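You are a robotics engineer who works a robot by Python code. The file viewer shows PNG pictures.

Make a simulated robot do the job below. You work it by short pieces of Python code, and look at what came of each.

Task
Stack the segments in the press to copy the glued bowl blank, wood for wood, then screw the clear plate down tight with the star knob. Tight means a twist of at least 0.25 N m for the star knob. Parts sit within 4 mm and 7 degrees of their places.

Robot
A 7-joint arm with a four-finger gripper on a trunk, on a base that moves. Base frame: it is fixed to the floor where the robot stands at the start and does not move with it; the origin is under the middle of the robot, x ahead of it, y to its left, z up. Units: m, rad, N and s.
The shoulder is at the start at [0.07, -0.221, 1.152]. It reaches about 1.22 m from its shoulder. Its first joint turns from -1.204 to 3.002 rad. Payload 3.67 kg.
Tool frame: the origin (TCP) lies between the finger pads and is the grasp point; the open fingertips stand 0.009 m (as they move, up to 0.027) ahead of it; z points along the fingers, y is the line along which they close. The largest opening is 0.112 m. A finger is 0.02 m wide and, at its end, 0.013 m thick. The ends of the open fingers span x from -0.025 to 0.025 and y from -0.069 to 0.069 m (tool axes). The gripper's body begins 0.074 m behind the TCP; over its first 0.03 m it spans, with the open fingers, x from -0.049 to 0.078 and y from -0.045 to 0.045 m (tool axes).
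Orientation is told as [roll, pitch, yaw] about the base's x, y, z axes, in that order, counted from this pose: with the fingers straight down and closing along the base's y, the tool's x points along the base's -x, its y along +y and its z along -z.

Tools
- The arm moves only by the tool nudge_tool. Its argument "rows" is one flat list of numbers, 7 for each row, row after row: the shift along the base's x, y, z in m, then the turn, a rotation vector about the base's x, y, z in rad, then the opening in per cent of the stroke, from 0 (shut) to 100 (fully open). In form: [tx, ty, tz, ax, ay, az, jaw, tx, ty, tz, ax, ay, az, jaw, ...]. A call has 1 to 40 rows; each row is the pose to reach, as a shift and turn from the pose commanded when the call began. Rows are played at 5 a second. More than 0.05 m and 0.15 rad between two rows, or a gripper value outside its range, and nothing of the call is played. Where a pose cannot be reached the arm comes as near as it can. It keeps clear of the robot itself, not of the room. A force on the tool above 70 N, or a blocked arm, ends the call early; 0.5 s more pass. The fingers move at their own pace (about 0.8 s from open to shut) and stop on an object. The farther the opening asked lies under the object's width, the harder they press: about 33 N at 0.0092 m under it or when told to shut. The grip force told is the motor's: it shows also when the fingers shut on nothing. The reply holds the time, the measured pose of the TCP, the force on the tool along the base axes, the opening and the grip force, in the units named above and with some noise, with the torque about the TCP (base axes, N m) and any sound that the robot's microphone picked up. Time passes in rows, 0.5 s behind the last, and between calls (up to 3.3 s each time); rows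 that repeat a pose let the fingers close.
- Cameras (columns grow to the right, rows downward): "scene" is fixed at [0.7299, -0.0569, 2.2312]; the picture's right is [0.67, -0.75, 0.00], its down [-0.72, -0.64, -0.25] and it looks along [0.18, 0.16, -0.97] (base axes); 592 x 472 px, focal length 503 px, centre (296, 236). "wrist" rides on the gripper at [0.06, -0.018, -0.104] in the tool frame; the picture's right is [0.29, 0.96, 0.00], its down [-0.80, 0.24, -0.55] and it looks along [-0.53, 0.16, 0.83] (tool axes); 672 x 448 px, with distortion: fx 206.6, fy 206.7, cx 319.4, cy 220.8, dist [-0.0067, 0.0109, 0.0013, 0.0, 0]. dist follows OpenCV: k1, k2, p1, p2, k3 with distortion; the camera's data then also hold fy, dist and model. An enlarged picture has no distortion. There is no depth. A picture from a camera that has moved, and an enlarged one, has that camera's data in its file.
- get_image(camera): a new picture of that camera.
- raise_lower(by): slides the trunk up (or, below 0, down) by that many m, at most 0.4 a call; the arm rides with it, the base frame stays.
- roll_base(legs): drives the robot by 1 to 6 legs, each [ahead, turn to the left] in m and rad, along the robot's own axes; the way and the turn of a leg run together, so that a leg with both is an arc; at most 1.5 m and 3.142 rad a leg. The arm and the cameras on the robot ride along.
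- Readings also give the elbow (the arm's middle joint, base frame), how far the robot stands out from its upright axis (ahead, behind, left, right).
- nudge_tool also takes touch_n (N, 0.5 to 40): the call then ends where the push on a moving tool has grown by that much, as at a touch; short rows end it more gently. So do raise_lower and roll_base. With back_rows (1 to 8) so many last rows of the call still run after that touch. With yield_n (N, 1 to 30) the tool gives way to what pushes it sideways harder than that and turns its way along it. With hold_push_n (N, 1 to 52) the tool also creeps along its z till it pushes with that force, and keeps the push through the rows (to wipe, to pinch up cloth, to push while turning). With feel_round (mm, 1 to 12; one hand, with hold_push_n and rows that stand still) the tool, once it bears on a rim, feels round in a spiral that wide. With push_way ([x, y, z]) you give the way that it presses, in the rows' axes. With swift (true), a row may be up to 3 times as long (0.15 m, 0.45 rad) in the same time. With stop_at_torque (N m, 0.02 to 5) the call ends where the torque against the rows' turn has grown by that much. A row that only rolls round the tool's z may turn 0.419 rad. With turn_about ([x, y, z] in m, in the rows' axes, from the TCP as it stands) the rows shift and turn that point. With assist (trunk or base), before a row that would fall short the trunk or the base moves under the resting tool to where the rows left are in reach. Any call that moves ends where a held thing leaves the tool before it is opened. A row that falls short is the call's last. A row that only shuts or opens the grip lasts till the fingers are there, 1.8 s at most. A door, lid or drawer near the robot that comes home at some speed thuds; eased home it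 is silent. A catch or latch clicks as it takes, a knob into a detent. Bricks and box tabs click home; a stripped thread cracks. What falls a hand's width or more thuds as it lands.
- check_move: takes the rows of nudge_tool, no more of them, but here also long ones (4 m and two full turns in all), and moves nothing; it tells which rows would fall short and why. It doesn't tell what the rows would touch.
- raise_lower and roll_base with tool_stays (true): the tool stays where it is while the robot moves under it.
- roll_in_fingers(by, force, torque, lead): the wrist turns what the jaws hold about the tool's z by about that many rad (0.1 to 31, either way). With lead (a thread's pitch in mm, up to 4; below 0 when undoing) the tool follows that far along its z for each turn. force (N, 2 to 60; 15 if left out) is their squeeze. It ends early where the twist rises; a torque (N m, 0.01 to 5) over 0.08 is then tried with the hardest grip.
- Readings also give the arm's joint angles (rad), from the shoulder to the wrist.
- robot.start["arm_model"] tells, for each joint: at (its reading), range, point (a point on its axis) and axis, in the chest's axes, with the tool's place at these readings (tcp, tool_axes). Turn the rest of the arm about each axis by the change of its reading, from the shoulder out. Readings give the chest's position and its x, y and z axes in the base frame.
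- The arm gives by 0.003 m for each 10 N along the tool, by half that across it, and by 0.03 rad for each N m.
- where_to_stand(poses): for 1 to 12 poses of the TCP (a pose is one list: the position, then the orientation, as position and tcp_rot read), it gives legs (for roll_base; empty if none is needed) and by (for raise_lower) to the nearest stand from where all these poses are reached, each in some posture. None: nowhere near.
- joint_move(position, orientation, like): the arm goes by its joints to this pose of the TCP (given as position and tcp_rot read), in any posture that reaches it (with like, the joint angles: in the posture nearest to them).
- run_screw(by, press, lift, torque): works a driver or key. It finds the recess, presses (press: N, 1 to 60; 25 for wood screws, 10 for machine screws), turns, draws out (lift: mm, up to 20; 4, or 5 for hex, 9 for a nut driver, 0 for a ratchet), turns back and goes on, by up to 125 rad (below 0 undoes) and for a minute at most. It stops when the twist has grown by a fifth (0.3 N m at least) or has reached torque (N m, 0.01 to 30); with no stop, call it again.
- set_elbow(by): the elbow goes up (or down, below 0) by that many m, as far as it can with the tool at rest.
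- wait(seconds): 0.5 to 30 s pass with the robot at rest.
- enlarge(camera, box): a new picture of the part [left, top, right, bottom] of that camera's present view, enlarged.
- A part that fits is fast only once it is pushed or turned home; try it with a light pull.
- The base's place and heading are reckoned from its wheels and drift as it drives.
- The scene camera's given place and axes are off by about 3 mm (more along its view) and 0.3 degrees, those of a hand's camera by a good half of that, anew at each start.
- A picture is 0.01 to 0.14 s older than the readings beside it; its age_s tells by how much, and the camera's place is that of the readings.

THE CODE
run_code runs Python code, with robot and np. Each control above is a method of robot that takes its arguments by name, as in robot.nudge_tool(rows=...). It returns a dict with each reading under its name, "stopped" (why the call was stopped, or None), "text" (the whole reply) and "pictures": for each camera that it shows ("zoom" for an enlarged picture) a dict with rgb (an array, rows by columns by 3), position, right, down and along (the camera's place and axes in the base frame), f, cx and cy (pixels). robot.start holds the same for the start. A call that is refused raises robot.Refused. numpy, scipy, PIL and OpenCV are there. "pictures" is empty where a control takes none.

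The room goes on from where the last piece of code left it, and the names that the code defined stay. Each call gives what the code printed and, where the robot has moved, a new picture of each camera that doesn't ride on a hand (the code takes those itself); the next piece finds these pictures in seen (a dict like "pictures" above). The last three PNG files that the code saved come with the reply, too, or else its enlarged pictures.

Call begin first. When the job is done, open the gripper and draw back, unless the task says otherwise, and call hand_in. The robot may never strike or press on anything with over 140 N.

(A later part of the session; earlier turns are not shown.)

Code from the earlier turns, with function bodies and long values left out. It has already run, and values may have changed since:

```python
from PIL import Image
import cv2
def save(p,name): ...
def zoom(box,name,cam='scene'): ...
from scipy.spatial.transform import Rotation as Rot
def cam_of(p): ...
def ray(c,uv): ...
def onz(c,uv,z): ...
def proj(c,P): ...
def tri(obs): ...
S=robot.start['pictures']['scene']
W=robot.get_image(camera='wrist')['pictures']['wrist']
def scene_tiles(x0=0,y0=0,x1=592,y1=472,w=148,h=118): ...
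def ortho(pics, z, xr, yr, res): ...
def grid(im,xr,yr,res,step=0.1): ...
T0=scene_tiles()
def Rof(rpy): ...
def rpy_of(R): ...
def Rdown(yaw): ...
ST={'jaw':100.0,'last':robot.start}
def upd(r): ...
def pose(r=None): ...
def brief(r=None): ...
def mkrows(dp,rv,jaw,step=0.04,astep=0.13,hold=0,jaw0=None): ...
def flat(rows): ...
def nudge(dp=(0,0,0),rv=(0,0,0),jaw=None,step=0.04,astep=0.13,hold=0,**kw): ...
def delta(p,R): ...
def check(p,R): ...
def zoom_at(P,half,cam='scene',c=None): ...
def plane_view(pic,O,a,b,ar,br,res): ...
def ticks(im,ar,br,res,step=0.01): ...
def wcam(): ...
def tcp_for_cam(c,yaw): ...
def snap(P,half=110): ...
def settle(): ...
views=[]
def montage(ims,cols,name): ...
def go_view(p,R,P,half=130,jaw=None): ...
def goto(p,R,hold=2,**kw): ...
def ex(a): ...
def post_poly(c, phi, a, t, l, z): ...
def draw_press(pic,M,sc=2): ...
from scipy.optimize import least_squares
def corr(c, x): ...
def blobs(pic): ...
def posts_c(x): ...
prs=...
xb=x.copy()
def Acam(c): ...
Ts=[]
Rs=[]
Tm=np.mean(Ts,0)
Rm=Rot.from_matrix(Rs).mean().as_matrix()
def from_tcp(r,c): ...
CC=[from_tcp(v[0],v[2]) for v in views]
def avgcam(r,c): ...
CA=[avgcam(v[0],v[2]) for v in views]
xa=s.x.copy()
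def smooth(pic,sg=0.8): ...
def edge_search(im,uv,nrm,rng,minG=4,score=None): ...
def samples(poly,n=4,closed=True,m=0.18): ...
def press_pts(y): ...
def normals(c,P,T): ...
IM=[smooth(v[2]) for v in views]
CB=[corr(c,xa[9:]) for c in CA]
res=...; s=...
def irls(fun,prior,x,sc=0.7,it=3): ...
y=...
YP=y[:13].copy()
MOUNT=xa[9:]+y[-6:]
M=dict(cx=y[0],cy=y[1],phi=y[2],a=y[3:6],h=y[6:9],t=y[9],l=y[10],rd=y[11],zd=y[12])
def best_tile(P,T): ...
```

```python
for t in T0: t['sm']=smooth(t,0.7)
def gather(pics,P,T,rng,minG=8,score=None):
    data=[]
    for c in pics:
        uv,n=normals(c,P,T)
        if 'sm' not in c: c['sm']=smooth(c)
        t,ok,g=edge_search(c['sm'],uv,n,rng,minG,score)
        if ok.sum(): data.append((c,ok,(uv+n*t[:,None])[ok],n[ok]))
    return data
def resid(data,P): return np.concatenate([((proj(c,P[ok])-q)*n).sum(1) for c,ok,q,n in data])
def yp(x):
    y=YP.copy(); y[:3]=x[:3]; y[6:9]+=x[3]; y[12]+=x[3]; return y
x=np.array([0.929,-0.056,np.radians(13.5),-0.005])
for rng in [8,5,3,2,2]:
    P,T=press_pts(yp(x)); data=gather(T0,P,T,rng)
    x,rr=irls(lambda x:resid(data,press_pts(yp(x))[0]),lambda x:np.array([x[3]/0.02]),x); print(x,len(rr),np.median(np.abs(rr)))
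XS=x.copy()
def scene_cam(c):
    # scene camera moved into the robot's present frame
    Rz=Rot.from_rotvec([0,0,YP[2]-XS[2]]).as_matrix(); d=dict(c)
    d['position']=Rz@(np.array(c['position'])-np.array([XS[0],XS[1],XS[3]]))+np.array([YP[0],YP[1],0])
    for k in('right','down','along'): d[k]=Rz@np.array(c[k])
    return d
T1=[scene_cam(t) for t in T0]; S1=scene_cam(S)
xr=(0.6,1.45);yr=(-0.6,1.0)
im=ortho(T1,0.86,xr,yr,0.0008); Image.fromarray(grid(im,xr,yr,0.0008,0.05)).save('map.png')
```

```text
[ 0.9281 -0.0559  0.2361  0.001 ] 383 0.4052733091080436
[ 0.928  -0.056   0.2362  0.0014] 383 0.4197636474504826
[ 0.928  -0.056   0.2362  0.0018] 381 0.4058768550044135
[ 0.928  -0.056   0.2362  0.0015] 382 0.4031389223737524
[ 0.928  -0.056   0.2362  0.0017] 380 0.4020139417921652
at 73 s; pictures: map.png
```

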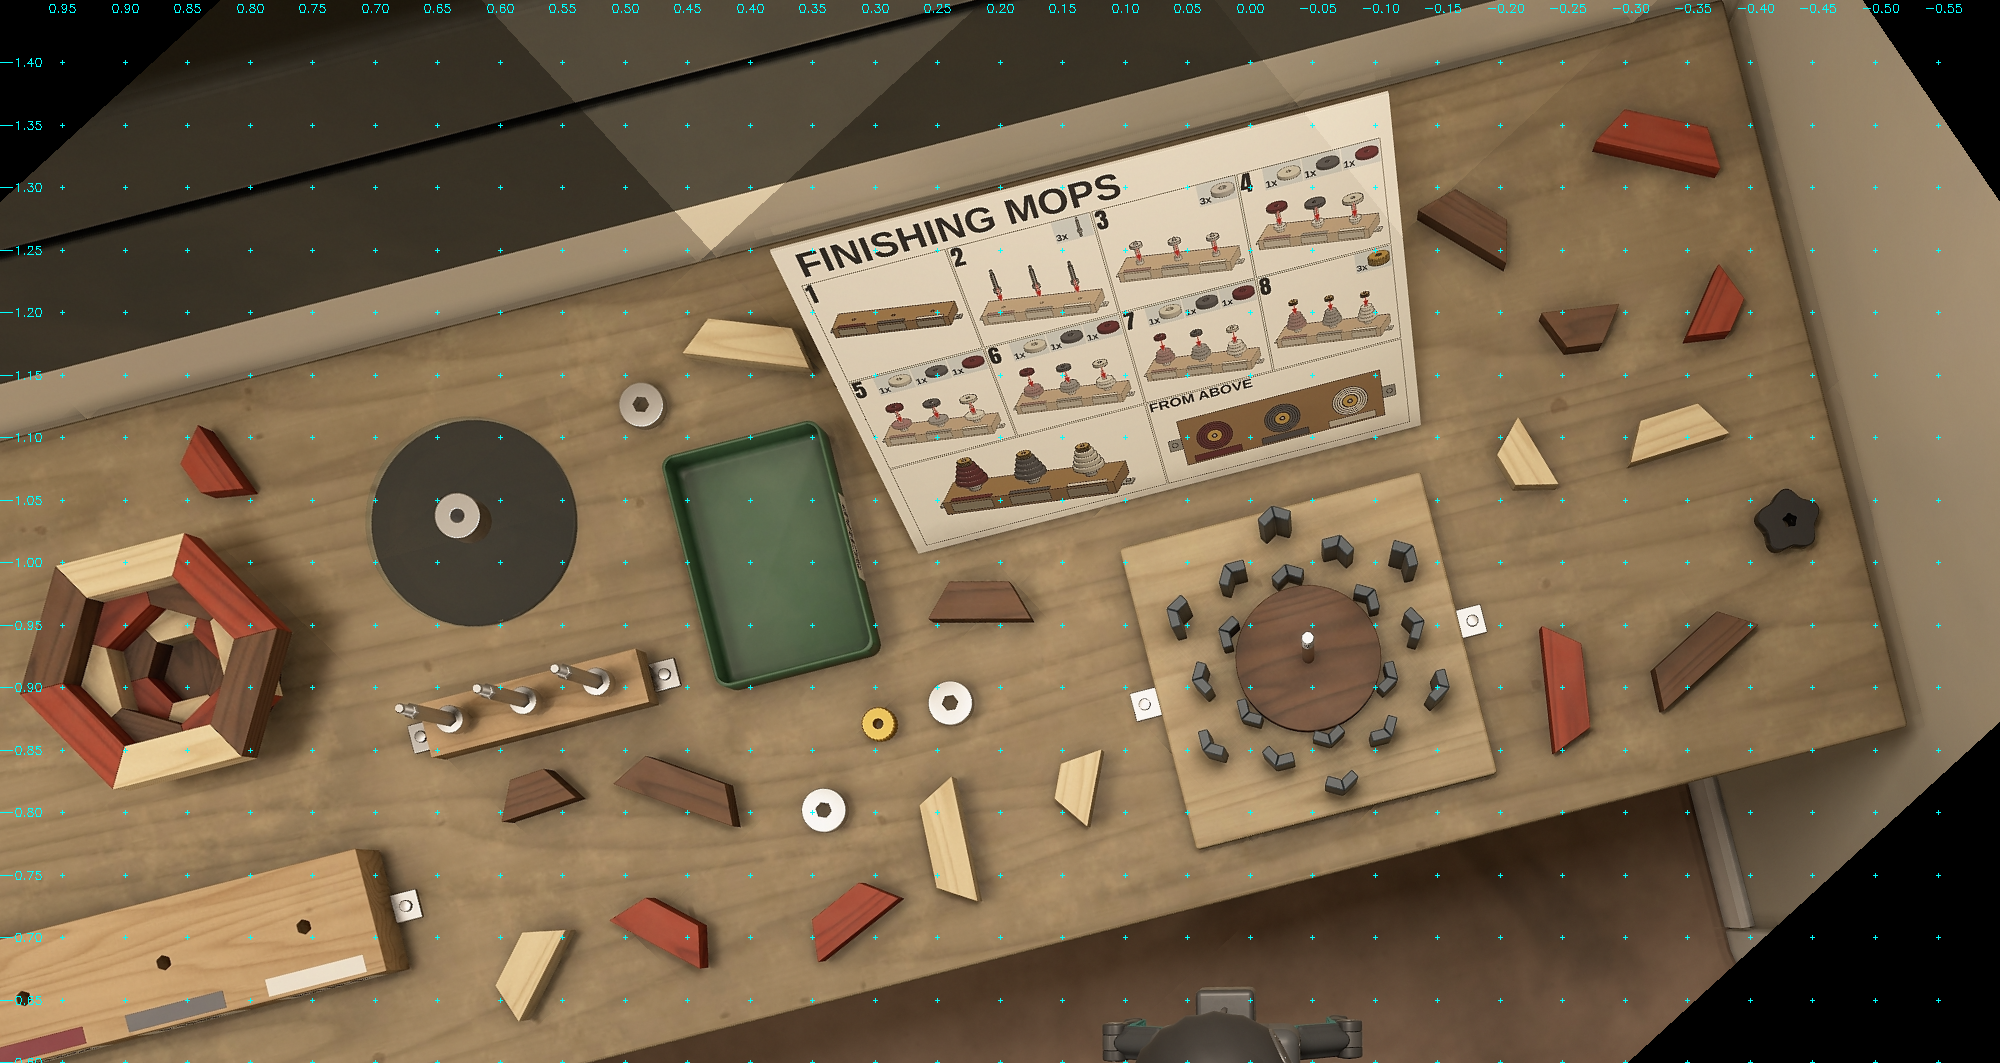

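```python
T30=np.tan(np.pi/6)
def seg_poly(x,y,th,L,w,z):
    n=ex(th);t=ex(th+np.pi/2);C=np.array([x,y,z])
    return np.array([C+n*w/2-t*L/2,C+n*w/2+t*L/2,C-n*w/2+t*(L/2-w*T30),C-n*w/2-t*(L/2-w*T30)])
raw={'rs1':((197,426),(250,492),(212,470)),'ml1':((683,353),(812,367),(750,340)),'ws1':((502,820),(579,797),(535,788)),'wl1':((614,783),(734,825),(680,785)),
'mm1':((565,931),(518,1020),(525,965)),'rm1':((611,919),(701,966),(665,925)),'rm2':((818,960),(900,898),(848,912)),'ml2':((951,777),(977,900),(945,840)),
'ms1':((1101,750),(1087,826),(1075,785)),'wm1':((929,618),(1032,618),(980,598)),'wm2':((1418,214),(1506,263),(1470,222)),'ws2':((1540,313),(1619,305),(1582,328)),
'rl1':((1596,143),(1719,170),(1665,140)),'rs2':((1719,264),(1686,336),(1718,305)),'ms2':((1518,418),(1557,484),(1520,465)),'mm2':((1630,461),(1729,432),(1675,430)),
'rl2':((1542,626),(1557,751),(1568,688)),'wl2':((1663,710),(1757,625),(1700,655))}
m2w=lambda p:np.array([1.45-p[1]*0.0008,1.0-p[0]*0.0008])
DIM={'s':(0.0635,0.030),'m':(0.083,0.030),'l':(0.1025,0.028)}
SEG={}
def draw_poly(im,c,P,col=(0,255,0),sc=1,closed=True):
    uv=(proj(c,P)+0.5)*sc-0.5
    cv2.polylines(im,[np.round(uv*16).astype(np.int32)],closed,col,1,cv2.LINE_AA,4)
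crops=[]
for k,(a,b,c_) in raw.items():
    a,b,c_=m2w(a),m2w(b),m2w(c_); t=(b-a)/np.linalg.norm(b-a); n=np.array([t[1],-t[0]])
    if n@(c_-a)>0:n=-n
    L,w=DIM[k[1]]; C=(a+b)/2-n*w/2
    x=np.array([C[0],C[1],np.arctan2(n[1],n[0]),L,w])
    for rng in [4,3,2,2]:
        P,T=samples(seg_poly(*x,0.86),14,m=0.1); data=gather(T1,P,T,rng,5)
        x,rr=irls(lambda x:resid(data,samples(seg_poly(*x,0.86),14,m=0.1)[0]),lambda x:np.zeros(1),x,sc=0.5)
    SEG[k]=x; print(k,x[:2],round(np.degrees(x[2]),1),x[3:],len(rr),round(np.median(np.abs(rr)),2))
    im=ortho(T1,0.86,(x[0]-0.06,x[0]+0.06001),(x[1]-0.06,x[1]+0.06001),0.0004)[:300,:300].copy()
    Q=seg_poly(*x,0.86); uv=np.c_[(x[1]+0.06001-Q[:,1]),(x[0]+0.06001-Q[:,0])]/0.0004
    cv2.polylines(im,[np.round(uv*16).astype(np.int32)],True,(0,255,0),1,cv2.LINE_AA,4); cv2.putText(im,k,(5,15),0,0.5,(255,255,255),1); crops.append(im)
montage(crops,6,'a.png')
```

```text
rs1 [1.0737 0.8341] -54.2 [0.0691 0.0296] 54 0.06
ml1 [1.1769 0.4021] 173.3 [0.1014 0.0297] 44 0.05
ws1 [0.8169 0.5744] -161.7 [0.0625 0.03  ] 51 0.07
wl1 [0.8205 0.4575] 160.8 [0.1014 0.0292] 56 0.13
mm1 [0.6764 0.58  ] -116.9 [0.082  0.0297] 56 0.08
rm1 [0.708 0.47 ] 152.2 [0.0819 0.0293] 46 0.09
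rm2 [0.7178 0.3231] -141.5 [0.0821 0.0298] 56 0.11
ml2 [0.7762 0.2433] -78.2 [0.1018 0.0297] 56 0.05
ms1 [0.8227 0.1396] -100.4 [0.0626 0.0297] 56 0.07
wm1 [0.9705 0.2165] -179.8 [0.0834 0.0301] 49 0.08
Traceback (most recent call last):
  File "code23", line 25, in <module>
    x,rr=irls(lambda x:resid(data,samples(seg_poly(*x,0.86),14,m=0.1)[0]),lambda x:np.zeros(1),x,sc=0.5)
         ~~~~^^^^^^^^^^^^^^^^^^^^^^^^^^^^^^^^^^^^^^^^^^^^^^^^^^^^^^^^^^^^^^^^^^^^^^^^^^^^^^^^^^^^^^^^^^^
  File "code21", line 5, in irls
    r=fun(x); w=1/np.sqrt(1+(r/sc)**2)
  File "code23", line 25, in <lambda>
    x,rr=irls(lambda x:resid(data,samples(seg_poly(*x,0.86),14,m=0.1)[0]),lambda x:np.zeros(1),x,sc=0.5)
                       ~~~~~^^^^^^^^^^^^^^^^^^^^^^^^^^^^^^^^^^^^^^^^^^^^^
  File "code22", line 11, in resid
    def resid(data,P): return np.concatenate([((proj(c,P[ok])-q)*n).sum(1) for c,ok,q,n in data])
                              ~~~~~~~~~~~~~~^^^^^^^^^^^^^^^^^^^^^^^^^^^^^^^^^^^^^^^^^^^^^^^^^^^^^
ValueError: need at least one array to concatenate
at 73 s; pictures: none, as the robot has not moved
```

```python
AO={'s':0.054,'m':0.071,'l':0.088}; WID=0.030; TH=0.020; ZT=0.86
LEN={k:2*a*T30 for k,a in AO.items()}
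crops=[]
for k,(a,b,c_) in raw.items():
    a,b,c_=m2w(a),m2w(b),m2w(c_); t=(b-a)/np.linalg.norm(b-a); n=np.array([t[1],-t[0]])
    if n@(c_-a)>0:n=-n
    L=LEN[k[1]]; C=(a+b)/2-n*WID/2
    x=np.array([C[0],C[1],np.arctan2(n[1],n[0])])
    f=lambda x:samples(seg_poly(*x,L,WID,0.86),14,m=0.1)
    for rng in [4,3,2,2]:
        P,T=f(x); data=gather(T1,P,T,rng,5); x0=x.copy()
        x,rr=irls(lambda x:resid(data,f(x)[0]),lambda x:(x-x0)/np.array([.002,.002,.05]),x,sc=0.5)
    SEG[k]=x; print(k,x[:2],round(np.degrees(x[2]),1),len(rr),round(np.median(np.abs(rr)),2))
    im=ortho(T1,0.86,(x[0]-0.06,x[0]+0.06001),(x[1]-0.06,x[1]+0.06001),0.0004)[:300,:300].copy()
    Q=seg_poly(*x,L,WID,0.86); uv=np.c_[(x[1]+0.06001-Q[:,1]),(x[0]+0.06001-Q[:,0])]/0.0004
    cv2.polylines(im,[np.round(uv*16).astype(np.int32)],True,(0,255,0),1,cv2.LINE_AA,4); cv2.putText(im,k,(5,15),0,0.5,(255,255,255),1); crops.append(im)
montage(crops,6,'a.png')
```

```text
rs1 [1.0727 0.8334] -54.3 33 0.33
ml1 [1.177  0.4021] 173.4 44 0.16
ws1 [0.8169 0.5744] -161.7 51 0.06
wl1 [0.8206 0.4576] 161.1 56 0.33
mm1 [0.6764 0.5801] -116.9 56 0.11
rm1 [0.7081 0.47  ] 152.7 46 0.3
rm2 [0.7178 0.3232] -141.5 56 0.11
ml2 [0.7762 0.2434] -78.2 56 0.17
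ms1 [0.8228 0.1397] -100.5 56 0.18
wm1 [0.9705 0.2172] -179.8 52 0.1
wm2 [ 1.2738 -0.1776] 149.1 43 0.08
ws2 [ 1.1891 -0.2655] 7.0 56 0.11
rl1 [ 1.3414 -0.3291] 167.8 56 0.08
rs2 [ 1.2046 -0.3754] 66.9 56 0.21
ms2 [ 1.0822 -0.2174] -58.9 56 0.2
mm2 [ 1.1065 -0.3393] -163.2 56 0.18
rl2 [ 0.9006 -0.2532] 96.3 52 0.42
wl2 [ 0.9281 -0.3584] -137.6 54 0.2
at 73 s; pictures: a.png
```

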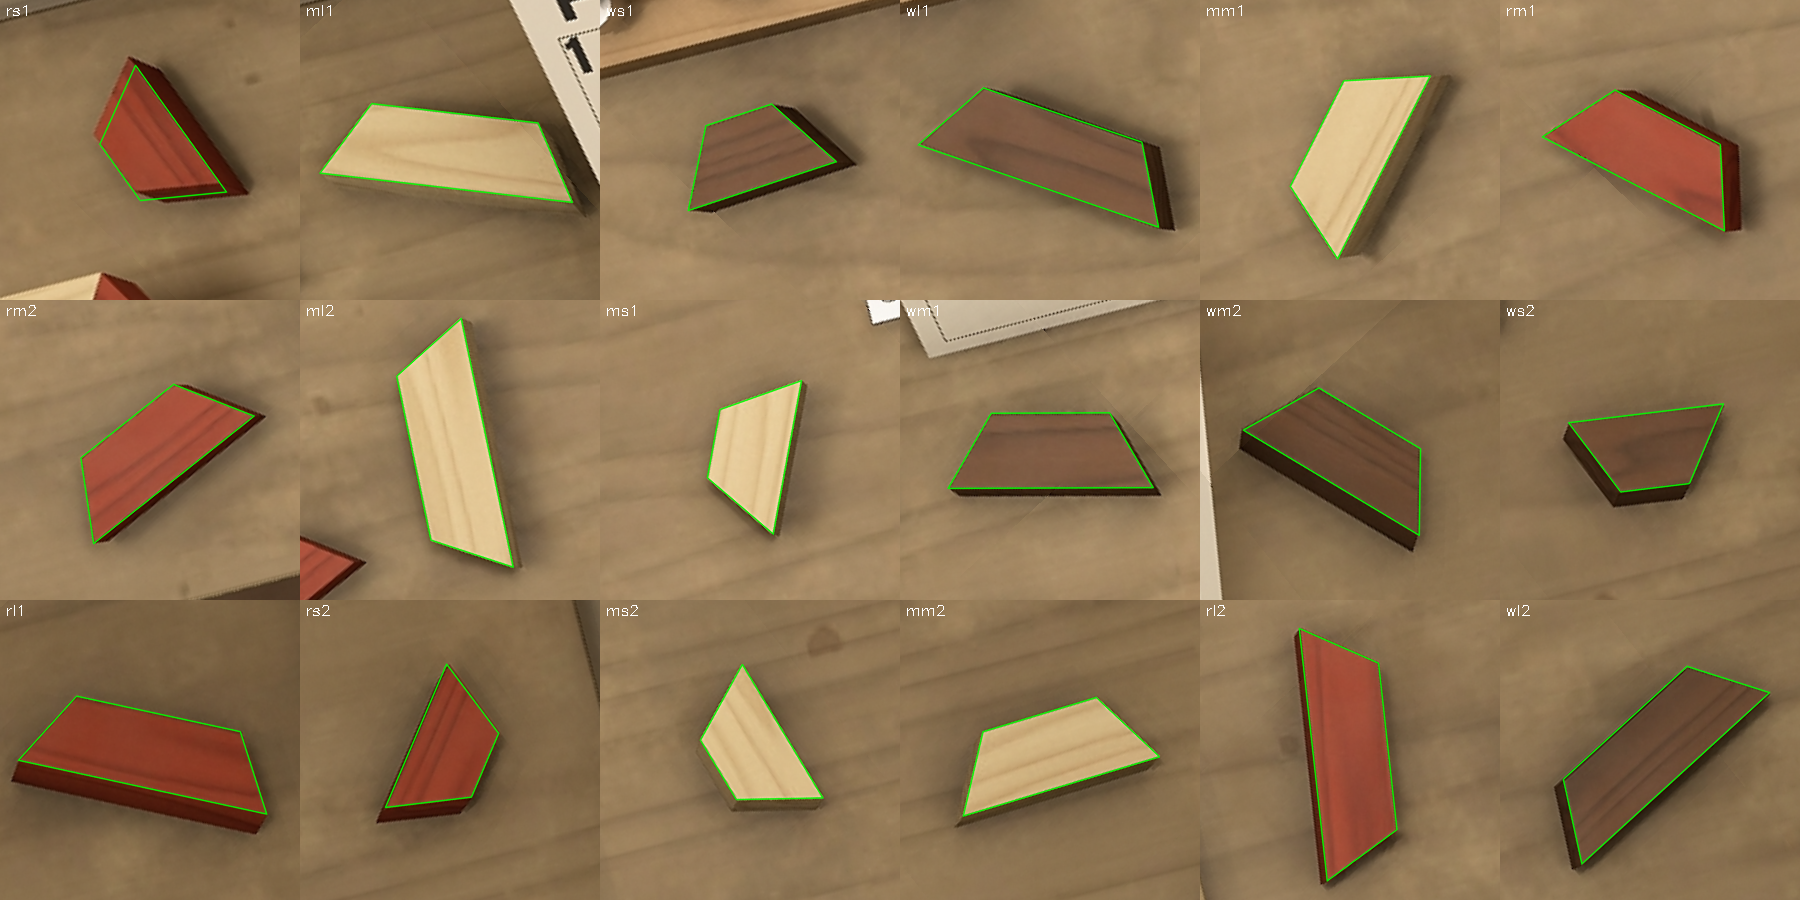

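```python
def wrap(a): return (a+np.pi)%(2*np.pi)-np.pi
ST['yaw']=3.3
def yaw_of(R): return np.arctan2(R[1,1],R[0,1])-np.pi/2
def cur_yaw():
    y=yaw_of(pose()[1]); ST['yaw']=ST['yaw']+wrap(y-ST['yaw']); return ST['yaw']
def look(P,half=110):
    r=ST['last']; p,R=pose(r)
    w=dict(W); w['position']=p+R@Tm; B=R@Rm; w['right'],w['down'],w['along']=B[:,0],B[:,1],B[:,2]
    z=zoom_at(P,half,'wrist',w)
    a=avgcam(r,z); R=Acam(a)@Rm.T; p=a['position']-R@Tm
    c=corr(a,MOUNT); c['tp']=p; c['tR']=R; c['g']=r['gripper_width']; c['sm']=smooth(c)
    return c
def tip_z(g): return -0.08+np.sqrt(0.0565**2-(g/2+0.0135-0.028)**2)+0.050
def hidden(c,P,extra=(),mg=0.0012):
    o=c['tR'].T@(c['position']-c['tp']); Q=(P-c['tp'])@c['tR']; g=c['g']; tz=tip_z(g)
    boxes=[((-0.04,-0.045,-0.2),(0.032,0.045,-0.07))]
    for s in(1,-1):
        for xa_,xb_ in((0.003,0.027),(-0.027,-0.003)):
            for y0,y1,z0,z1 in((g/2,g/2+0.014,tz-0.02,tz),(g/2,g/2+0.018,tz-0.045,tz-0.018),(g/2+0.004,g/2+0.022,tz-0.059,tz-0.041),(min(g/2+0.004,0.02),max(g/2+0.02,0.036),-0.085,tz-0.055)):
                ys=sorted((s*y0,s*y1)); boxes.append(((xa_,ys[0],z0),(xb_,ys[1],z1)))
    boxes+=list(extra)
    D=Q-o; D[np.abs(D)<1e-9]=1e-9; h=np.zeros(len(P),bool)
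    for lo,hi in boxes:
        t0=(np.array(lo)-mg-o)/D;t1=(np.array(hi)+mg-o)/D
        tn=np.minimum(t0,t1).max(1);tf=np.maximum(t0,t1).min(1)
        h|=(tn<tf)&(tn<1)&(tf>0)
    return h
def gather1(c,P,T,rng,minG=6,vis=None,score=None):
    uv,n=normals(c,P,T); t,ok,g=edge_search(c['sm'],uv,n,rng,minG,score)
    if vis is not None: ok&=vis
    return [(c,ok,(uv+n*t[:,None])[ok],n[ok])]
def ypx(x):
    y=YP.copy(); y[:3]+=x[:3]; y[6:9]+=x[3]; y[12]+=x[3]; return y
def fit_press(c,extra=(),disc=True,x=None):
    x=np.zeros(4) if x is None else x
    sc=c['f']/530
    P,T=press_pts(ypx(x)); vis=~hidden(c,P,extra)
    if not disc: vis[-60:]=False
    for rng in [8,5,3,2.5]:
        P,T=press_pts(ypx(x)); data=gather1(c,P,T,rng*sc,7,vis)
        x,rr=irls(lambda x:resid(data,press_pts(ypx(x))[0])/sc,lambda x:x/np.array([.003,.003,.005,.0015]),x,it=2)
    return x,len(rr),np.median(np.abs(rr)),data
def show(c,polys=(),data=None,name='a.png',sc=2):
    im=cv2.resize(np.asarray(c['rgb']).astype(np.uint8),None,fx=sc,fy=sc,interpolation=cv2.INTER_CUBIC)
    for Q,col in polys: draw_poly(im,c,Q,col,sc)
    for d in (data or []):
        for q in d[2]: cv2.circle(im,tuple(np.round((q+0.5)*sc-0.5).astype(int).tolist()),1,(255,0,255),-1)
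    if name: Image.fromarray(im).save(name)
    return im
def press_polys(x):
    y=ypx(x); return [(post_poly(y[:2],y[2]+j*np.pi/3+(np.pi/6 if k==1 else 0),y[3+k],y[9],y[10],y[6+k]),(0,255,255)) for k in range(3) for j in range(6)]
def move(p,yaw,jaw=None,**kw):
    p0,Rc=pose(); y0=cur_yaw(); dy=yaw-y0
    tilt=Rot.from_matrix(Rdown(y0)@Rc.T)
    dp=np.array(p,float)-p0
    step=kw.pop('step',0.04); astep=kw.pop('astep',0.13); hold=kw.pop('hold',2); chk=kw.pop('chk',True)
    n=int(max(1,np.ceil(np.linalg.norm(dp)/step),np.ceil(abs(dy)/astep)))
    if abs(dy)>3.0 or n+hold>40:
        move(p0+dp/2,y0+dy/2,jaw,step=step,astep=astep,hold=1,chk=chk,**kw); return move(p,yaw,jaw,step=step,astep=astep,hold=hold,chk=chk,**kw)
    if jaw is not None: ST['jaw']=jaw
    rows=[list(dp*i/n)+list((Rot.from_rotvec([0,0,dy*i/n])*Rot.from_rotvec(tilt.as_rotvec()*i/n)).as_rotvec())+[ST['jaw']] for i in range(1,n+1)]
    rows+=[rows[-1]]*hold
    if chk:
        t=robot.check_move(rows=flat(rows))['text']
        if 'every row' not in t: raise RuntimeError(t)
    r=upd(robot.nudge_tool(rows=flat(rows),**kw)); ST['yaw']=y0+dy; cur_yaw()
    if r['stopped'] and 'touch_n' not in kw: raise RuntimeError(r['text'])
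    return r
J=lambda w:w/0.112*100
C0=np.array([YP[0],YP[1],0]); PHI=YP[2]
th=PHI+np.radians(210)
tgt=C0+ex(th)*(0.039+0.005)
move([tgt[0],tgt[1],1.02],th-np.pi/2,jaw=J(0.030)); brief()
c=look(C0+[0,0,0.89],130); x,n,m,data=fit_press(c); print(x,n,m,c['tp'])
show(c,press_polys(x),data);
```

```text
t 75.3 p [0.8921, -0.0764, 1.0202] rot [0.003, -0.003, 2.342] F [1.2, -0.6, 0.2] T [0.01, 0.0, -0.04] w 0.0298 g 0.0 q [0.61, 2.15, 1.88, 2.46, -1.69, -0.87, -1.26] stop None
[-0.0002  0.0003  0.001   0.0005] 219 0.4227025777751629 [ 0.8922 -0.0769  1.0205]
at 75 s; pictures: scene, a.png
```

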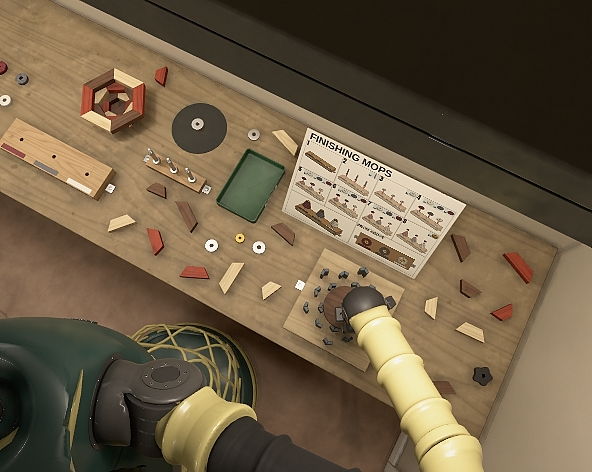

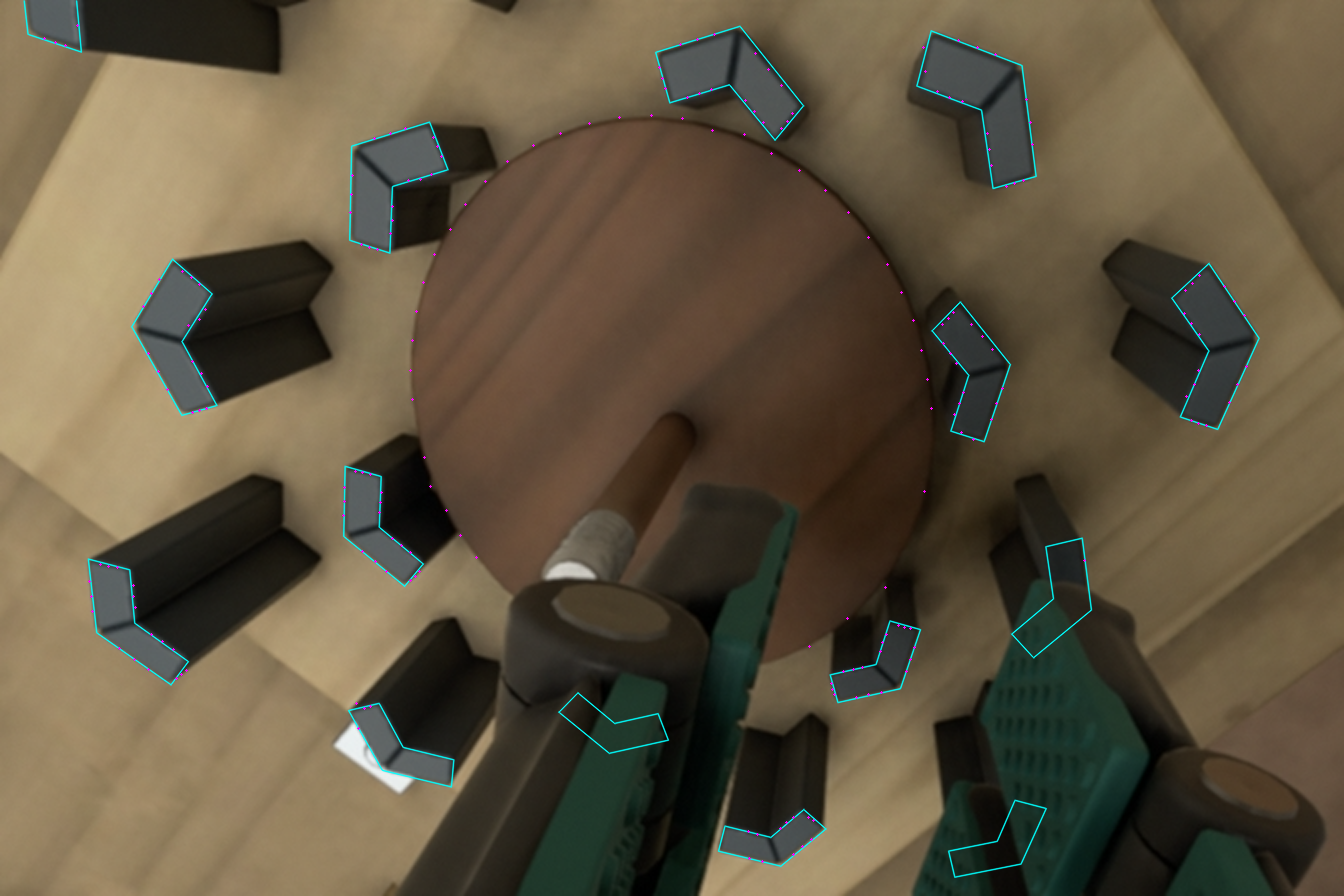

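```python
def rel(c,x):
    d=c['tp']-(C0+np.r_[x[:2],0]); return np.round([d@ex(th),d@ex(th+np.pi/2),c['tp'][2]-x[3]],4)
r=move([tgt[0],tgt[1],0.924],th-np.pi/2,touch_n=4,step=0.01); brief()
c=look(C0+[0,0,0.89],170); x,n,m,data=fit_press(c); print(x,n,m,rel(c,x))
show(c,press_polys(x),data);
if not r['stopped']:
    r=nudge(-ex(th)*0.008,touch_n=2,step=0.001,hold=2); brief()
    c=look(C0+[0,0,0.89],170); x,n,m,data=fit_press(c); print(x,n,m,rel(c,x))
    show(c,press_polys(x),data,'b.png');
```

```text
t 79.7 p [0.8912, -0.0783, 0.9247] rot [-0.001, 0.002, 2.343] F [0.2, -0.1, -0.4] T [0.02, -0.01, -0.05] w 0.0298 g 0.0 q [0.57, 1.99, 1.75, 2.39, -1.94, -0.79, -1.1] stop None
[ 0.     -0.0003  0.0003  0.0005] 124 0.7367643503324296 [0.0452 0.0006 0.9243]
t 81.9 p [0.8961, -0.072, 0.9239] rot [-0.003, 0.002, 2.343] F [0.1, -0.3, -0.7] T [-0.01, -0.01, 0.03] w 0.0298 g 0.0 q [0.56, 1.97, 1.77, 2.38, -1.94, -0.8, -1.1] stop None
[-0.0003 -0.0001  0.0002 -0.0002] 118 0.6737524534497408 [0.037 0.    0.924]
at 82 s; pictures: scene, a.png, b.png
```

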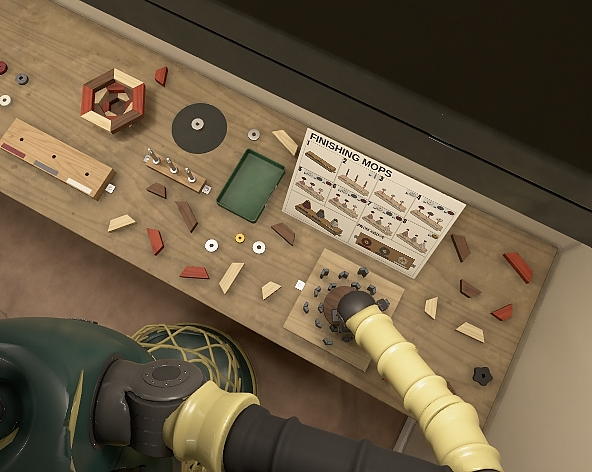

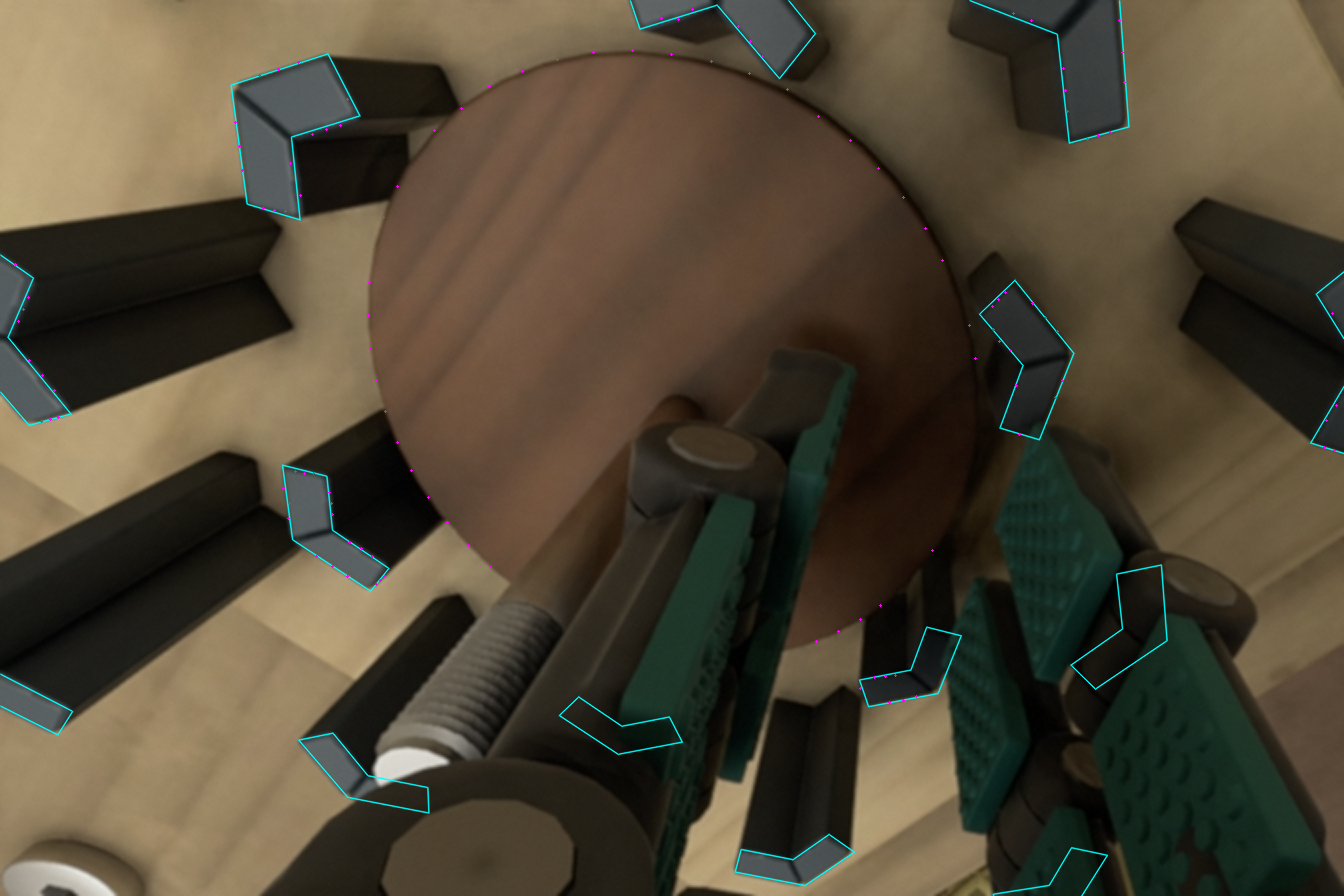

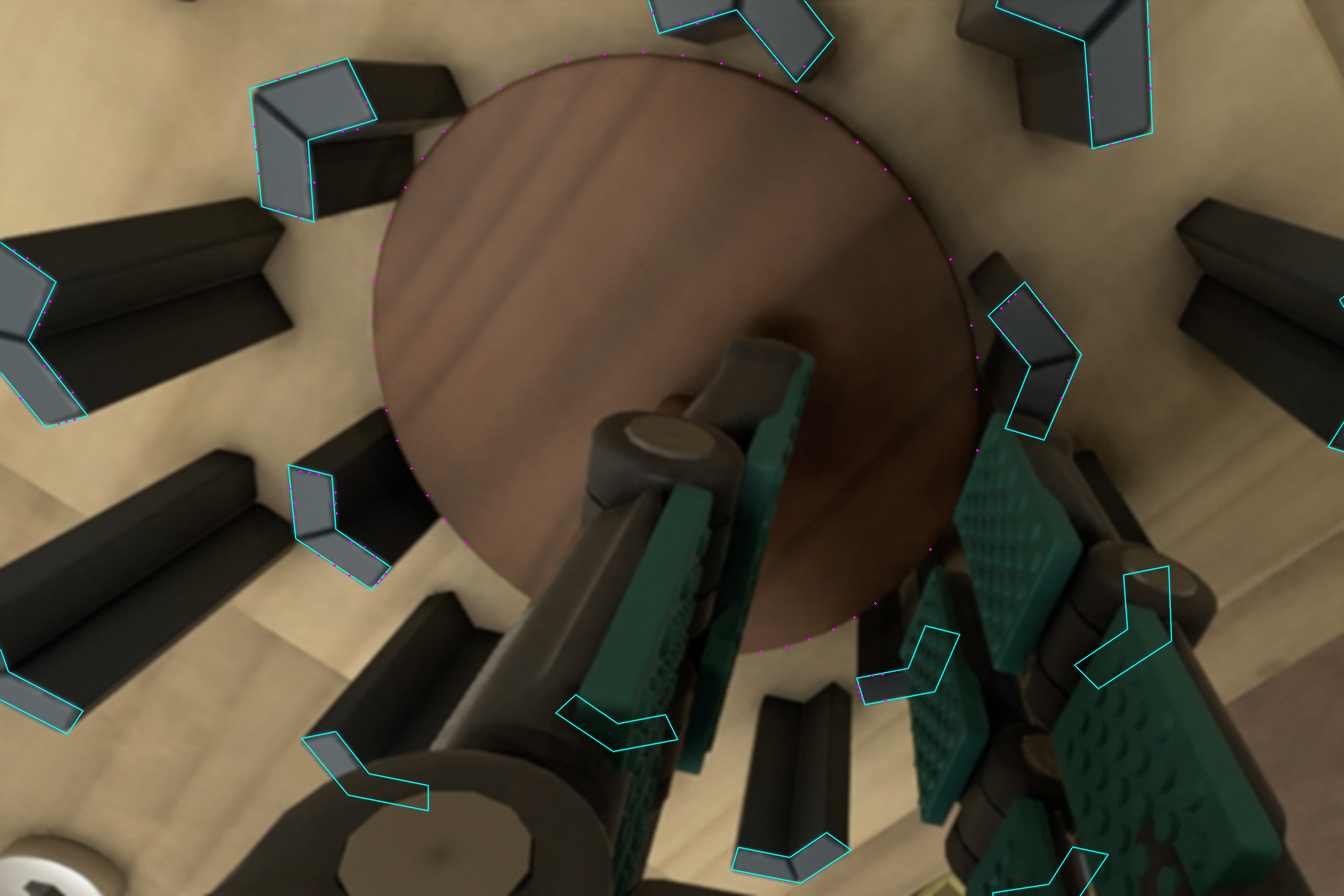

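```python
r=nudge(-ex(th)*0.003,touch_n=2,step=0.0007,hold=2); brief()
c=look(C0+[0,0,0.89],170); x,n,m,data=fit_press(c); e=rel(c,x); print(x,n,m,e)
r=nudge(ex(th)*(0.040-e[0]),hold=2); brief()
r=nudge([0,0,-0.014],touch_n=3,step=0.001,hold=2); brief()
r=settle(); print(r['text'][:200])
c=look(C0+[0,0,0.89],170); x,n,m,data=fit_press(c); e=rel(c,x); print(x,n,m,e)
show(c,press_polys(x),data,'b.png');
r=nudge([0,0,0.01],hold=1); brief()
```

```text
t 83.5 p [0.8992, -0.0699, 0.9235] rot [-0.003, 0.002, 2.343] F [0.0, 0.1, 0.9] T [-0.03, 0.01, 0.01] w 0.0298 g 0.1 q [0.56, 1.97, 1.77, 2.38, -1.93, -0.81, -1.1] stop None
[-0.0003 -0.0001  0.0008  0.    ] 117 0.6282387682606202 [0.034  0.0007 0.9235]
t 84.3 p [0.8957, -0.0746, 0.9239] rot [-0.001, 0.002, 2.343] F [-0.1, -0.7, -1.1] T [0.02, 0.0, 0.02] w 0.0298 g 0.1 q [0.56, 1.98, 1.76, 2.39, -1.94, -0.8, -1.1] stop None
t 86.2 p [0.8947, -0.0733, 0.9181] rot [-0.001, 0.002, 2.345] F [0.8, -1.3, 2.3] T [-0.04, 0.03, 0.04] w 0.0298 g 0.2 q [0.56, 1.97, 1.75, 2.38, -1.95, -0.8, -1.09] stop stopped in row 7: the force on the tool changed by as much as was asked; the commanded pose now lies on the row's line, as far along as the tool got
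t: 86.7
position: [0.8947, -0.0733, 0.9181]
tcp_rot: [-0.001, 0.002, 2.345]
force: [1.7, -0.7, 1.8]
mean force: [0.96, -0.88, 1.91]
ft_torque: [-0.01, 0.02, -0.01]
gripper_width: 0.0298
grip_force: 0.
[ 0.      0.0004  0.0005 -0.0007] 101 0.5614185665137419 [0.0399 0.0001 0.919 ]
t 87.4 p [0.8954, -0.0738, 0.9294] rot [-0.003, 0.002, 2.343] F [0.5, -0.3, 0.7] T [0.0, 0.0, -0.03] w 0.0298 g 0.0 q [0.57, 1.99, 1.76, 2.39, -1.92, -0.8, -1.11] stop None
at 87 s; pictures: scene, b.png
```

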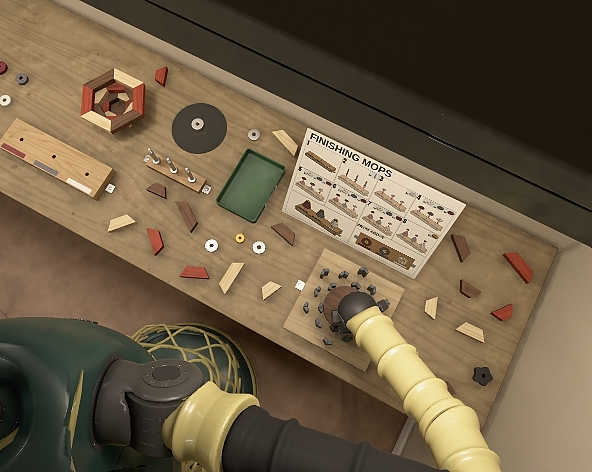

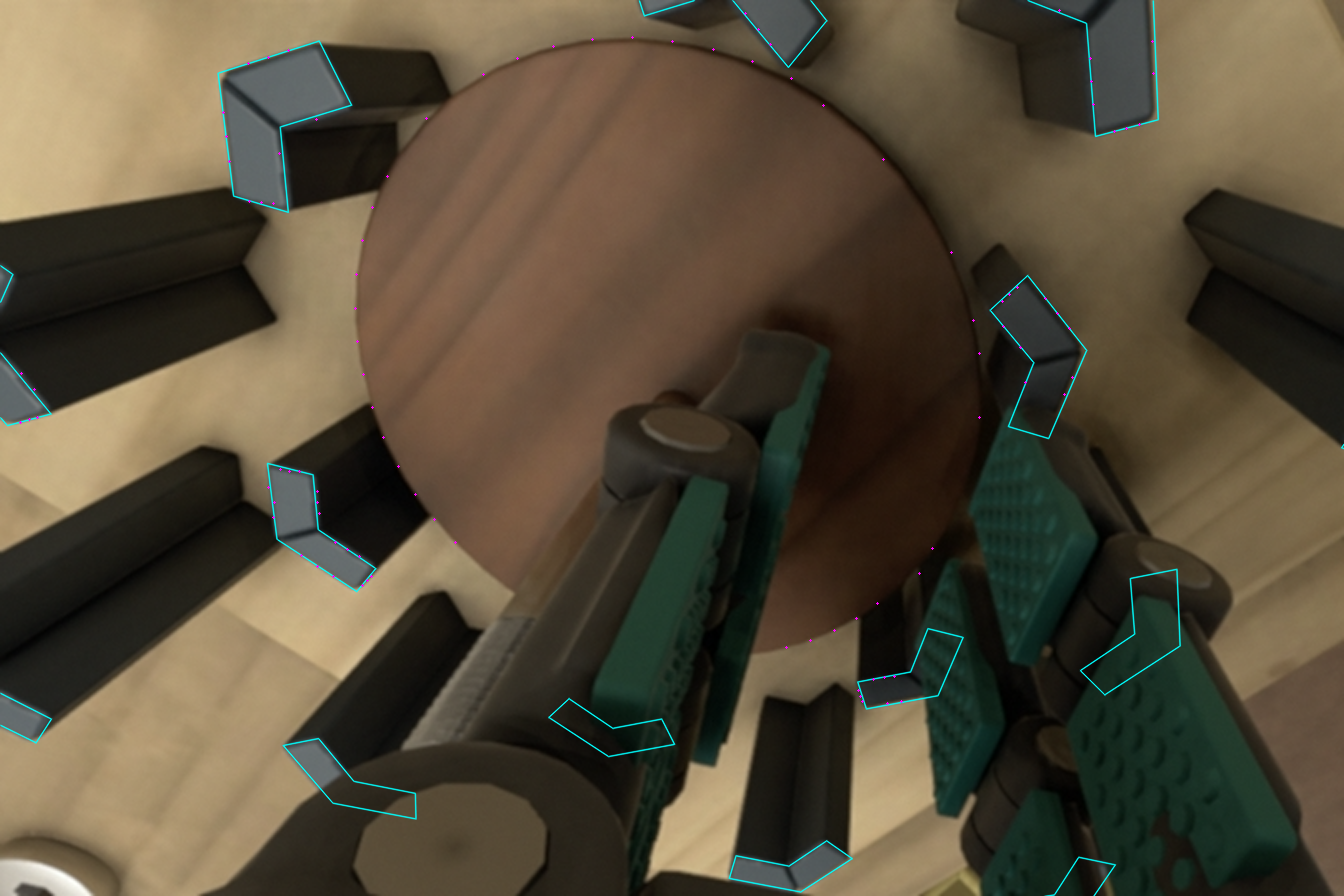

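```python
TIP=0.028
def seg_frame(x):
    # x: cx,cy,ztop,theta,tilt about t,tilt about n ; columns n,t,up
    B=np.c_[ex(x[3]),ex(x[3]+np.pi/2),[0,0,1]]
    return np.array(x[:3]),B@Rot.from_rotvec([x[5],x[4],0]).as_matrix()
def seg_corners(x,size):
    C,B=seg_frame(x); Q=seg_poly(0,0,0,LEN[size],WID,0)
    return C+Q@B.T, C+(Q-[0,0,TH])@B.T
def seg_model(x0,size,c,n=14,bottom=True):
    top,bot=seg_corners(x0,size); cen=top.mean(0); up=seg_frame(x0)[1][:,2]
    Q=seg_poly(0,0,0,LEN[size],WID,0); Qb=Q-[0,0,TH]
    P,T=samples(Q,n,m=0.08); P=[P];T=[T]
    if bottom:
      for i in range(4):
        a,b=top[i],top[(i+1)%4]; nn=np.cross(b-a,up); nn/=np.linalg.norm(nn)
        if nn@(a-cen)<0: nn=-nn
        v=c['position']-(a+b)/2
        if nn@v/np.linalg.norm(v)>0.12:
            p_,t_=samples(Qb[[i,(i+1)%4]],n//2,closed=False,m=0.12);P.append(p_);T.append(t_)
    P=np.vstack(P);T=np.vstack(T)
    def f(x):
        C,B=seg_frame(x); return C+P@B.T,T@B.T
    return f
def coarse(c,f,x,vis,R=0.006,st=0.0007):
    P,T=f(x); uv,n=normals(c,P[vis],T[vis])
    dx=(proj(c,P[vis]+[1e-3,0,0])-uv)/1e-3; dy=(proj(c,P[vis]+[0,1e-3,0])-uv)/1e-3
    im=cv2.GaussianBlur(c['sm'],(0,0),1.2); g=np.arange(-R,R+1e-9,st); A,B=np.meshgrid(g,g); A=A.ravel();B=B.ravel()
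    U=uv[None]+A[:,None,None]*dx[None]+B[:,None,None]*dy[None]
    def s(o): 
        V=(U+o*n[None]).astype(np.float32); return cv2.remap(im,V[...,0].copy(),V[...,1].copy(),cv2.INTER_LINEAR,borderMode=cv2.BORDER_REPLICATE)
    G=np.sqrt(np.linalg.norm(s(1.5)-s(-1.5),axis=2)).mean(1); k=G.argmax()
    x=x.copy(); x[0]+=A[k]; x[1]+=B[k]; return x
def fit_seg(c,x,size,sig=(.004,.004,.001,.08,.003,.003),R=0.006,extra=(),bottom=True,rngs=(6,4,3,2.5),mg=0.0012):
    x=np.array(x,float); xp=x.copy(); sc=max(1,c['f']/700)
    f=seg_model(x,size,c,bottom=bottom); vis=~hidden(c,f(x)[0],extra,mg)
    if R>0: x=coarse(c,f,x,vis,R); xp[:2]=x[:2]
    for rng in rngs:
        P,T=f(x); vis=~hidden(c,P,extra,mg); data=gather1(c,P,T,rng*sc,3,vis)
        x,rr=irls(lambda x:resid(data,f(x)[0])/sc,lambda x:(x-xp)/np.array(sig),x,it=2)
    return x,len(rr),np.median(np.abs(rr)),data
def seg_polys(x,size):
    t,b=seg_corners(x,size); return [(t,(0,255,0)),(b,(0,140,255))]
def x6(k): return np.array([SEG[k][0],SEG[k][1],ZT,SEG[k][2],0,0])
def P3(x): return np.array(x[:3])
ZC=1.06
p,_=pose(); move([p[0],p[1],ZC],cur_yaw())
k='ms2'; xs=x6(k); yaw=xs[3]+np.pi/2; print(yaw)
move([xs[0],xs[1],ZC],yaw,jaw=J(0.055)); brief(); print(ST['last']['elbow'])
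move([xs[0],xs[1],0.94],yaw); brief()
c=look(P3(xs),80); xs,n,m,data=fit_seg(c,xs,'s',sig=(.004,.004,.004,.08,.003,.003)); print(xs,n,m,c['tp']); show(c,seg_polys(xs,'s'),data);
```

```text
0.5424996660362869
t 93.0 p [1.0787, -0.215, 1.0616] rot [0.003, -0.002, 0.55] F [0.3, -0.7, 0.6] T [-0.01, -0.02, 0.02] w 0.0551 g 0.0 q [0.57, 2.13, 2.0, 2.0, -1.3, -0.96, -0.01] stop None
[0.7048, -0.3742, 1.5604]
t 95.3 p [1.0835, -0.2196, 0.9402] rot [0.001, 0.0, 0.542] F [0.6, 0.2, 0.6] T [-0.01, 0.02, 0.02] w 0.0551 g 0.0 q [0.49, 1.99, 1.9, 1.94, -1.44, -0.8, 0.09] stop None
[ 1.0824 -0.219   0.8616 -1.0299 -0.0003  0.0008] 56 0.17293719519681444 [ 1.0835 -0.2193  0.9407]
at 95 s; pictures: scene, a.png
```

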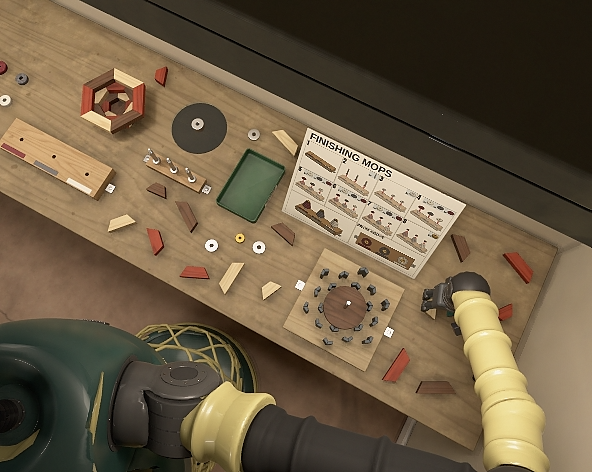

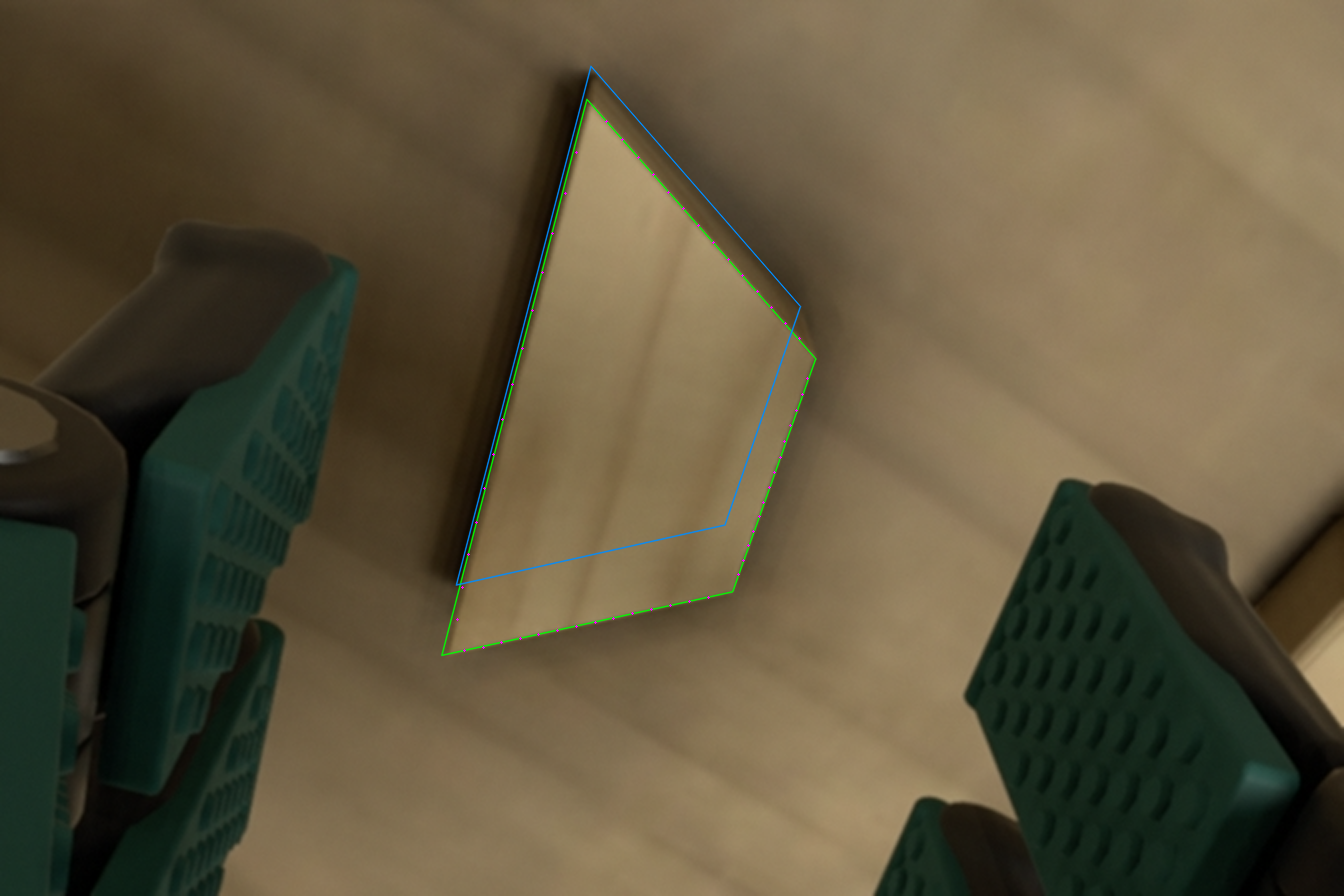

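```python
def servo(c,target,yaw,**kw):
    # move so that the sight-based tool pose becomes target/yaw
    dp=np.array(target)-c['tp']; rv=Rot.from_matrix(Rdown(yaw)@c['tR'].T).as_rotvec()
    r=nudge(dp,rv,hold=kw.pop('hold',2),**kw); cur_yaw(); return r
servo(c,[xs[0],xs[1],0.90],xs[3]+np.pi/2,step=0.02); brief()
c=look(P3(xs),100); xs,n,m,data=fit_seg(c,xs,'s',sig=(.004,.004,.004,.08,.003,.003),R=0.003); print(xs,n,m,c['tp'])
servo(c,[xs[0],xs[1],0.8605+TIP-0.008],xs[3]+np.pi/2,step=0.01); brief()
c=look(P3(xs),100); xs,n,m,data=fit_seg(c,xs,'s',sig=(.004,.004,.004,.08,.003,.003),R=0.003); print(xs,n,m,c['tp'])
r=nudge(jaw=J(0.025),hold=2); brief()
c=look(P3(xs),100); xs,n,m,data=fit_seg(c,xs,'s',sig=(.004,.004,.004,.08,.003,.003),R=0.003); print(xs,n,m,c['tp']); show(c,seg_polys(xs,'s'),data);
def to_tool(c,x):
    C,B=seg_frame(x); return c['tR'].T@(C-c['tp']),c['tR'].T@B
def from_tool(c,H):
    C=c['tp']+c['tR']@H[0]; B=c['tR']@H[1]; th=np.arctan2(B[1,0],B[0,0])
    rv=Rot.from_matrix(np.c_[ex(th),ex(th+np.pi/2),[0,0,1]].T@B).as_rotvec()
    return np.r_[C,th,rv[1],rv[0]]
H=to_tool(c,xs); print(H)
r=nudge([0,0,0.04],step=0.015,hold=2); brief()
c=look(P3(xs)+[0,0,0.04],100); xh,n,m,data=fit_seg(c,from_tool(c,H),'s',sig=(.003,.003,.002,.03,.02,.02),R=0); print(xh,n,m,to_tool(c,xh)); show(c,seg_polys(xh,'s'),data,'b.png');
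```

```text
t 97.2 p [1.0824, -0.22, 0.8985] rot [0.003, 0.0, 0.542] F [-0.3, -0.1, -0.8] T [-0.05, 0.02, 0.02] w 0.0551 g 0.0 q [0.49, 1.92, 1.86, 1.9, -1.48, -0.76, 0.1] stop None
[ 1.0803 -0.2167  0.8618 -1.0297 -0.0003  0.0008] 1 0.006242204699784704 [ 1.0827 -0.2199  0.8986]
t 98.1 p [1.0801, -0.2169, 0.8803] rot [-0.003, -0.004, 0.542] F [0.1, 0.7, -0.2] T [0.02, 0.03, -0.02] w 0.0551 g 0.1 q [0.48, 1.9, 1.84, 1.89, -1.52, -0.74, 0.13] stop None
[ 1.078  -0.2183  0.8619 -1.0647 -0.0003  0.0008] 2 1.0595776943330801 [ 1.0803 -0.2172  0.8809]
t 99.1 p [1.0799, -0.2167, 0.8807] rot [-0.003, -0.004, 0.542] F [-1.1, 0.5, -0.3] T [-0.03, 0.01, 0.01] w 0.025 g 0.1 q [0.48, 1.9, 1.84, 1.9, -1.52, -0.74, 0.13] stop None
[ 1.0749 -0.2163  0.8617 -1.0806 -0.0004  0.0009] 7 0.2359907527827798 [ 1.0801 -0.217   0.8813]
(array([0.0041, 0.0032, 0.0195]), array([[ 0.0517, -0.9987, -0.0025],
       [-0.9987, -0.0517, -0.0017],
       [ 0.0016,  0.0026, -1.    ]]))
t 100.8 p [1.0805, -0.2161, 0.9199] rot [-0.003, -0.004, 0.542] F [-1.0, 0.6, -0.1] T [0.04, 0.0, 0.01] w 0.025 g 0.1 q [0.5, 1.95, 1.87, 1.92, -1.47, -0.78, 0.1] stop None
numpy/_core/fromnumeric.py:3860: RuntimeWarning: Mean of empty slice.
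  return _methods._mean(a, axis=axis, dtype=dtype,
numpy/_core/_methods.py:144: RuntimeWarning: invalid value encountered in scalar divide
  ret = ret.dtype.type(ret / rcount)
[ 1.0753 -0.2157  0.9005 -1.0808 -0.002   0.0006] 0 nan (array([0.0041, 0.0032, 0.0195]), array([[ 0.0517, -0.9987, -0.0025],
       [-0.9987, -0.0517, -0.0017],
       [ 0.0016,  0.0026, -1.    ]]))
at 101 s; pictures: scene, a.png, b.png
```

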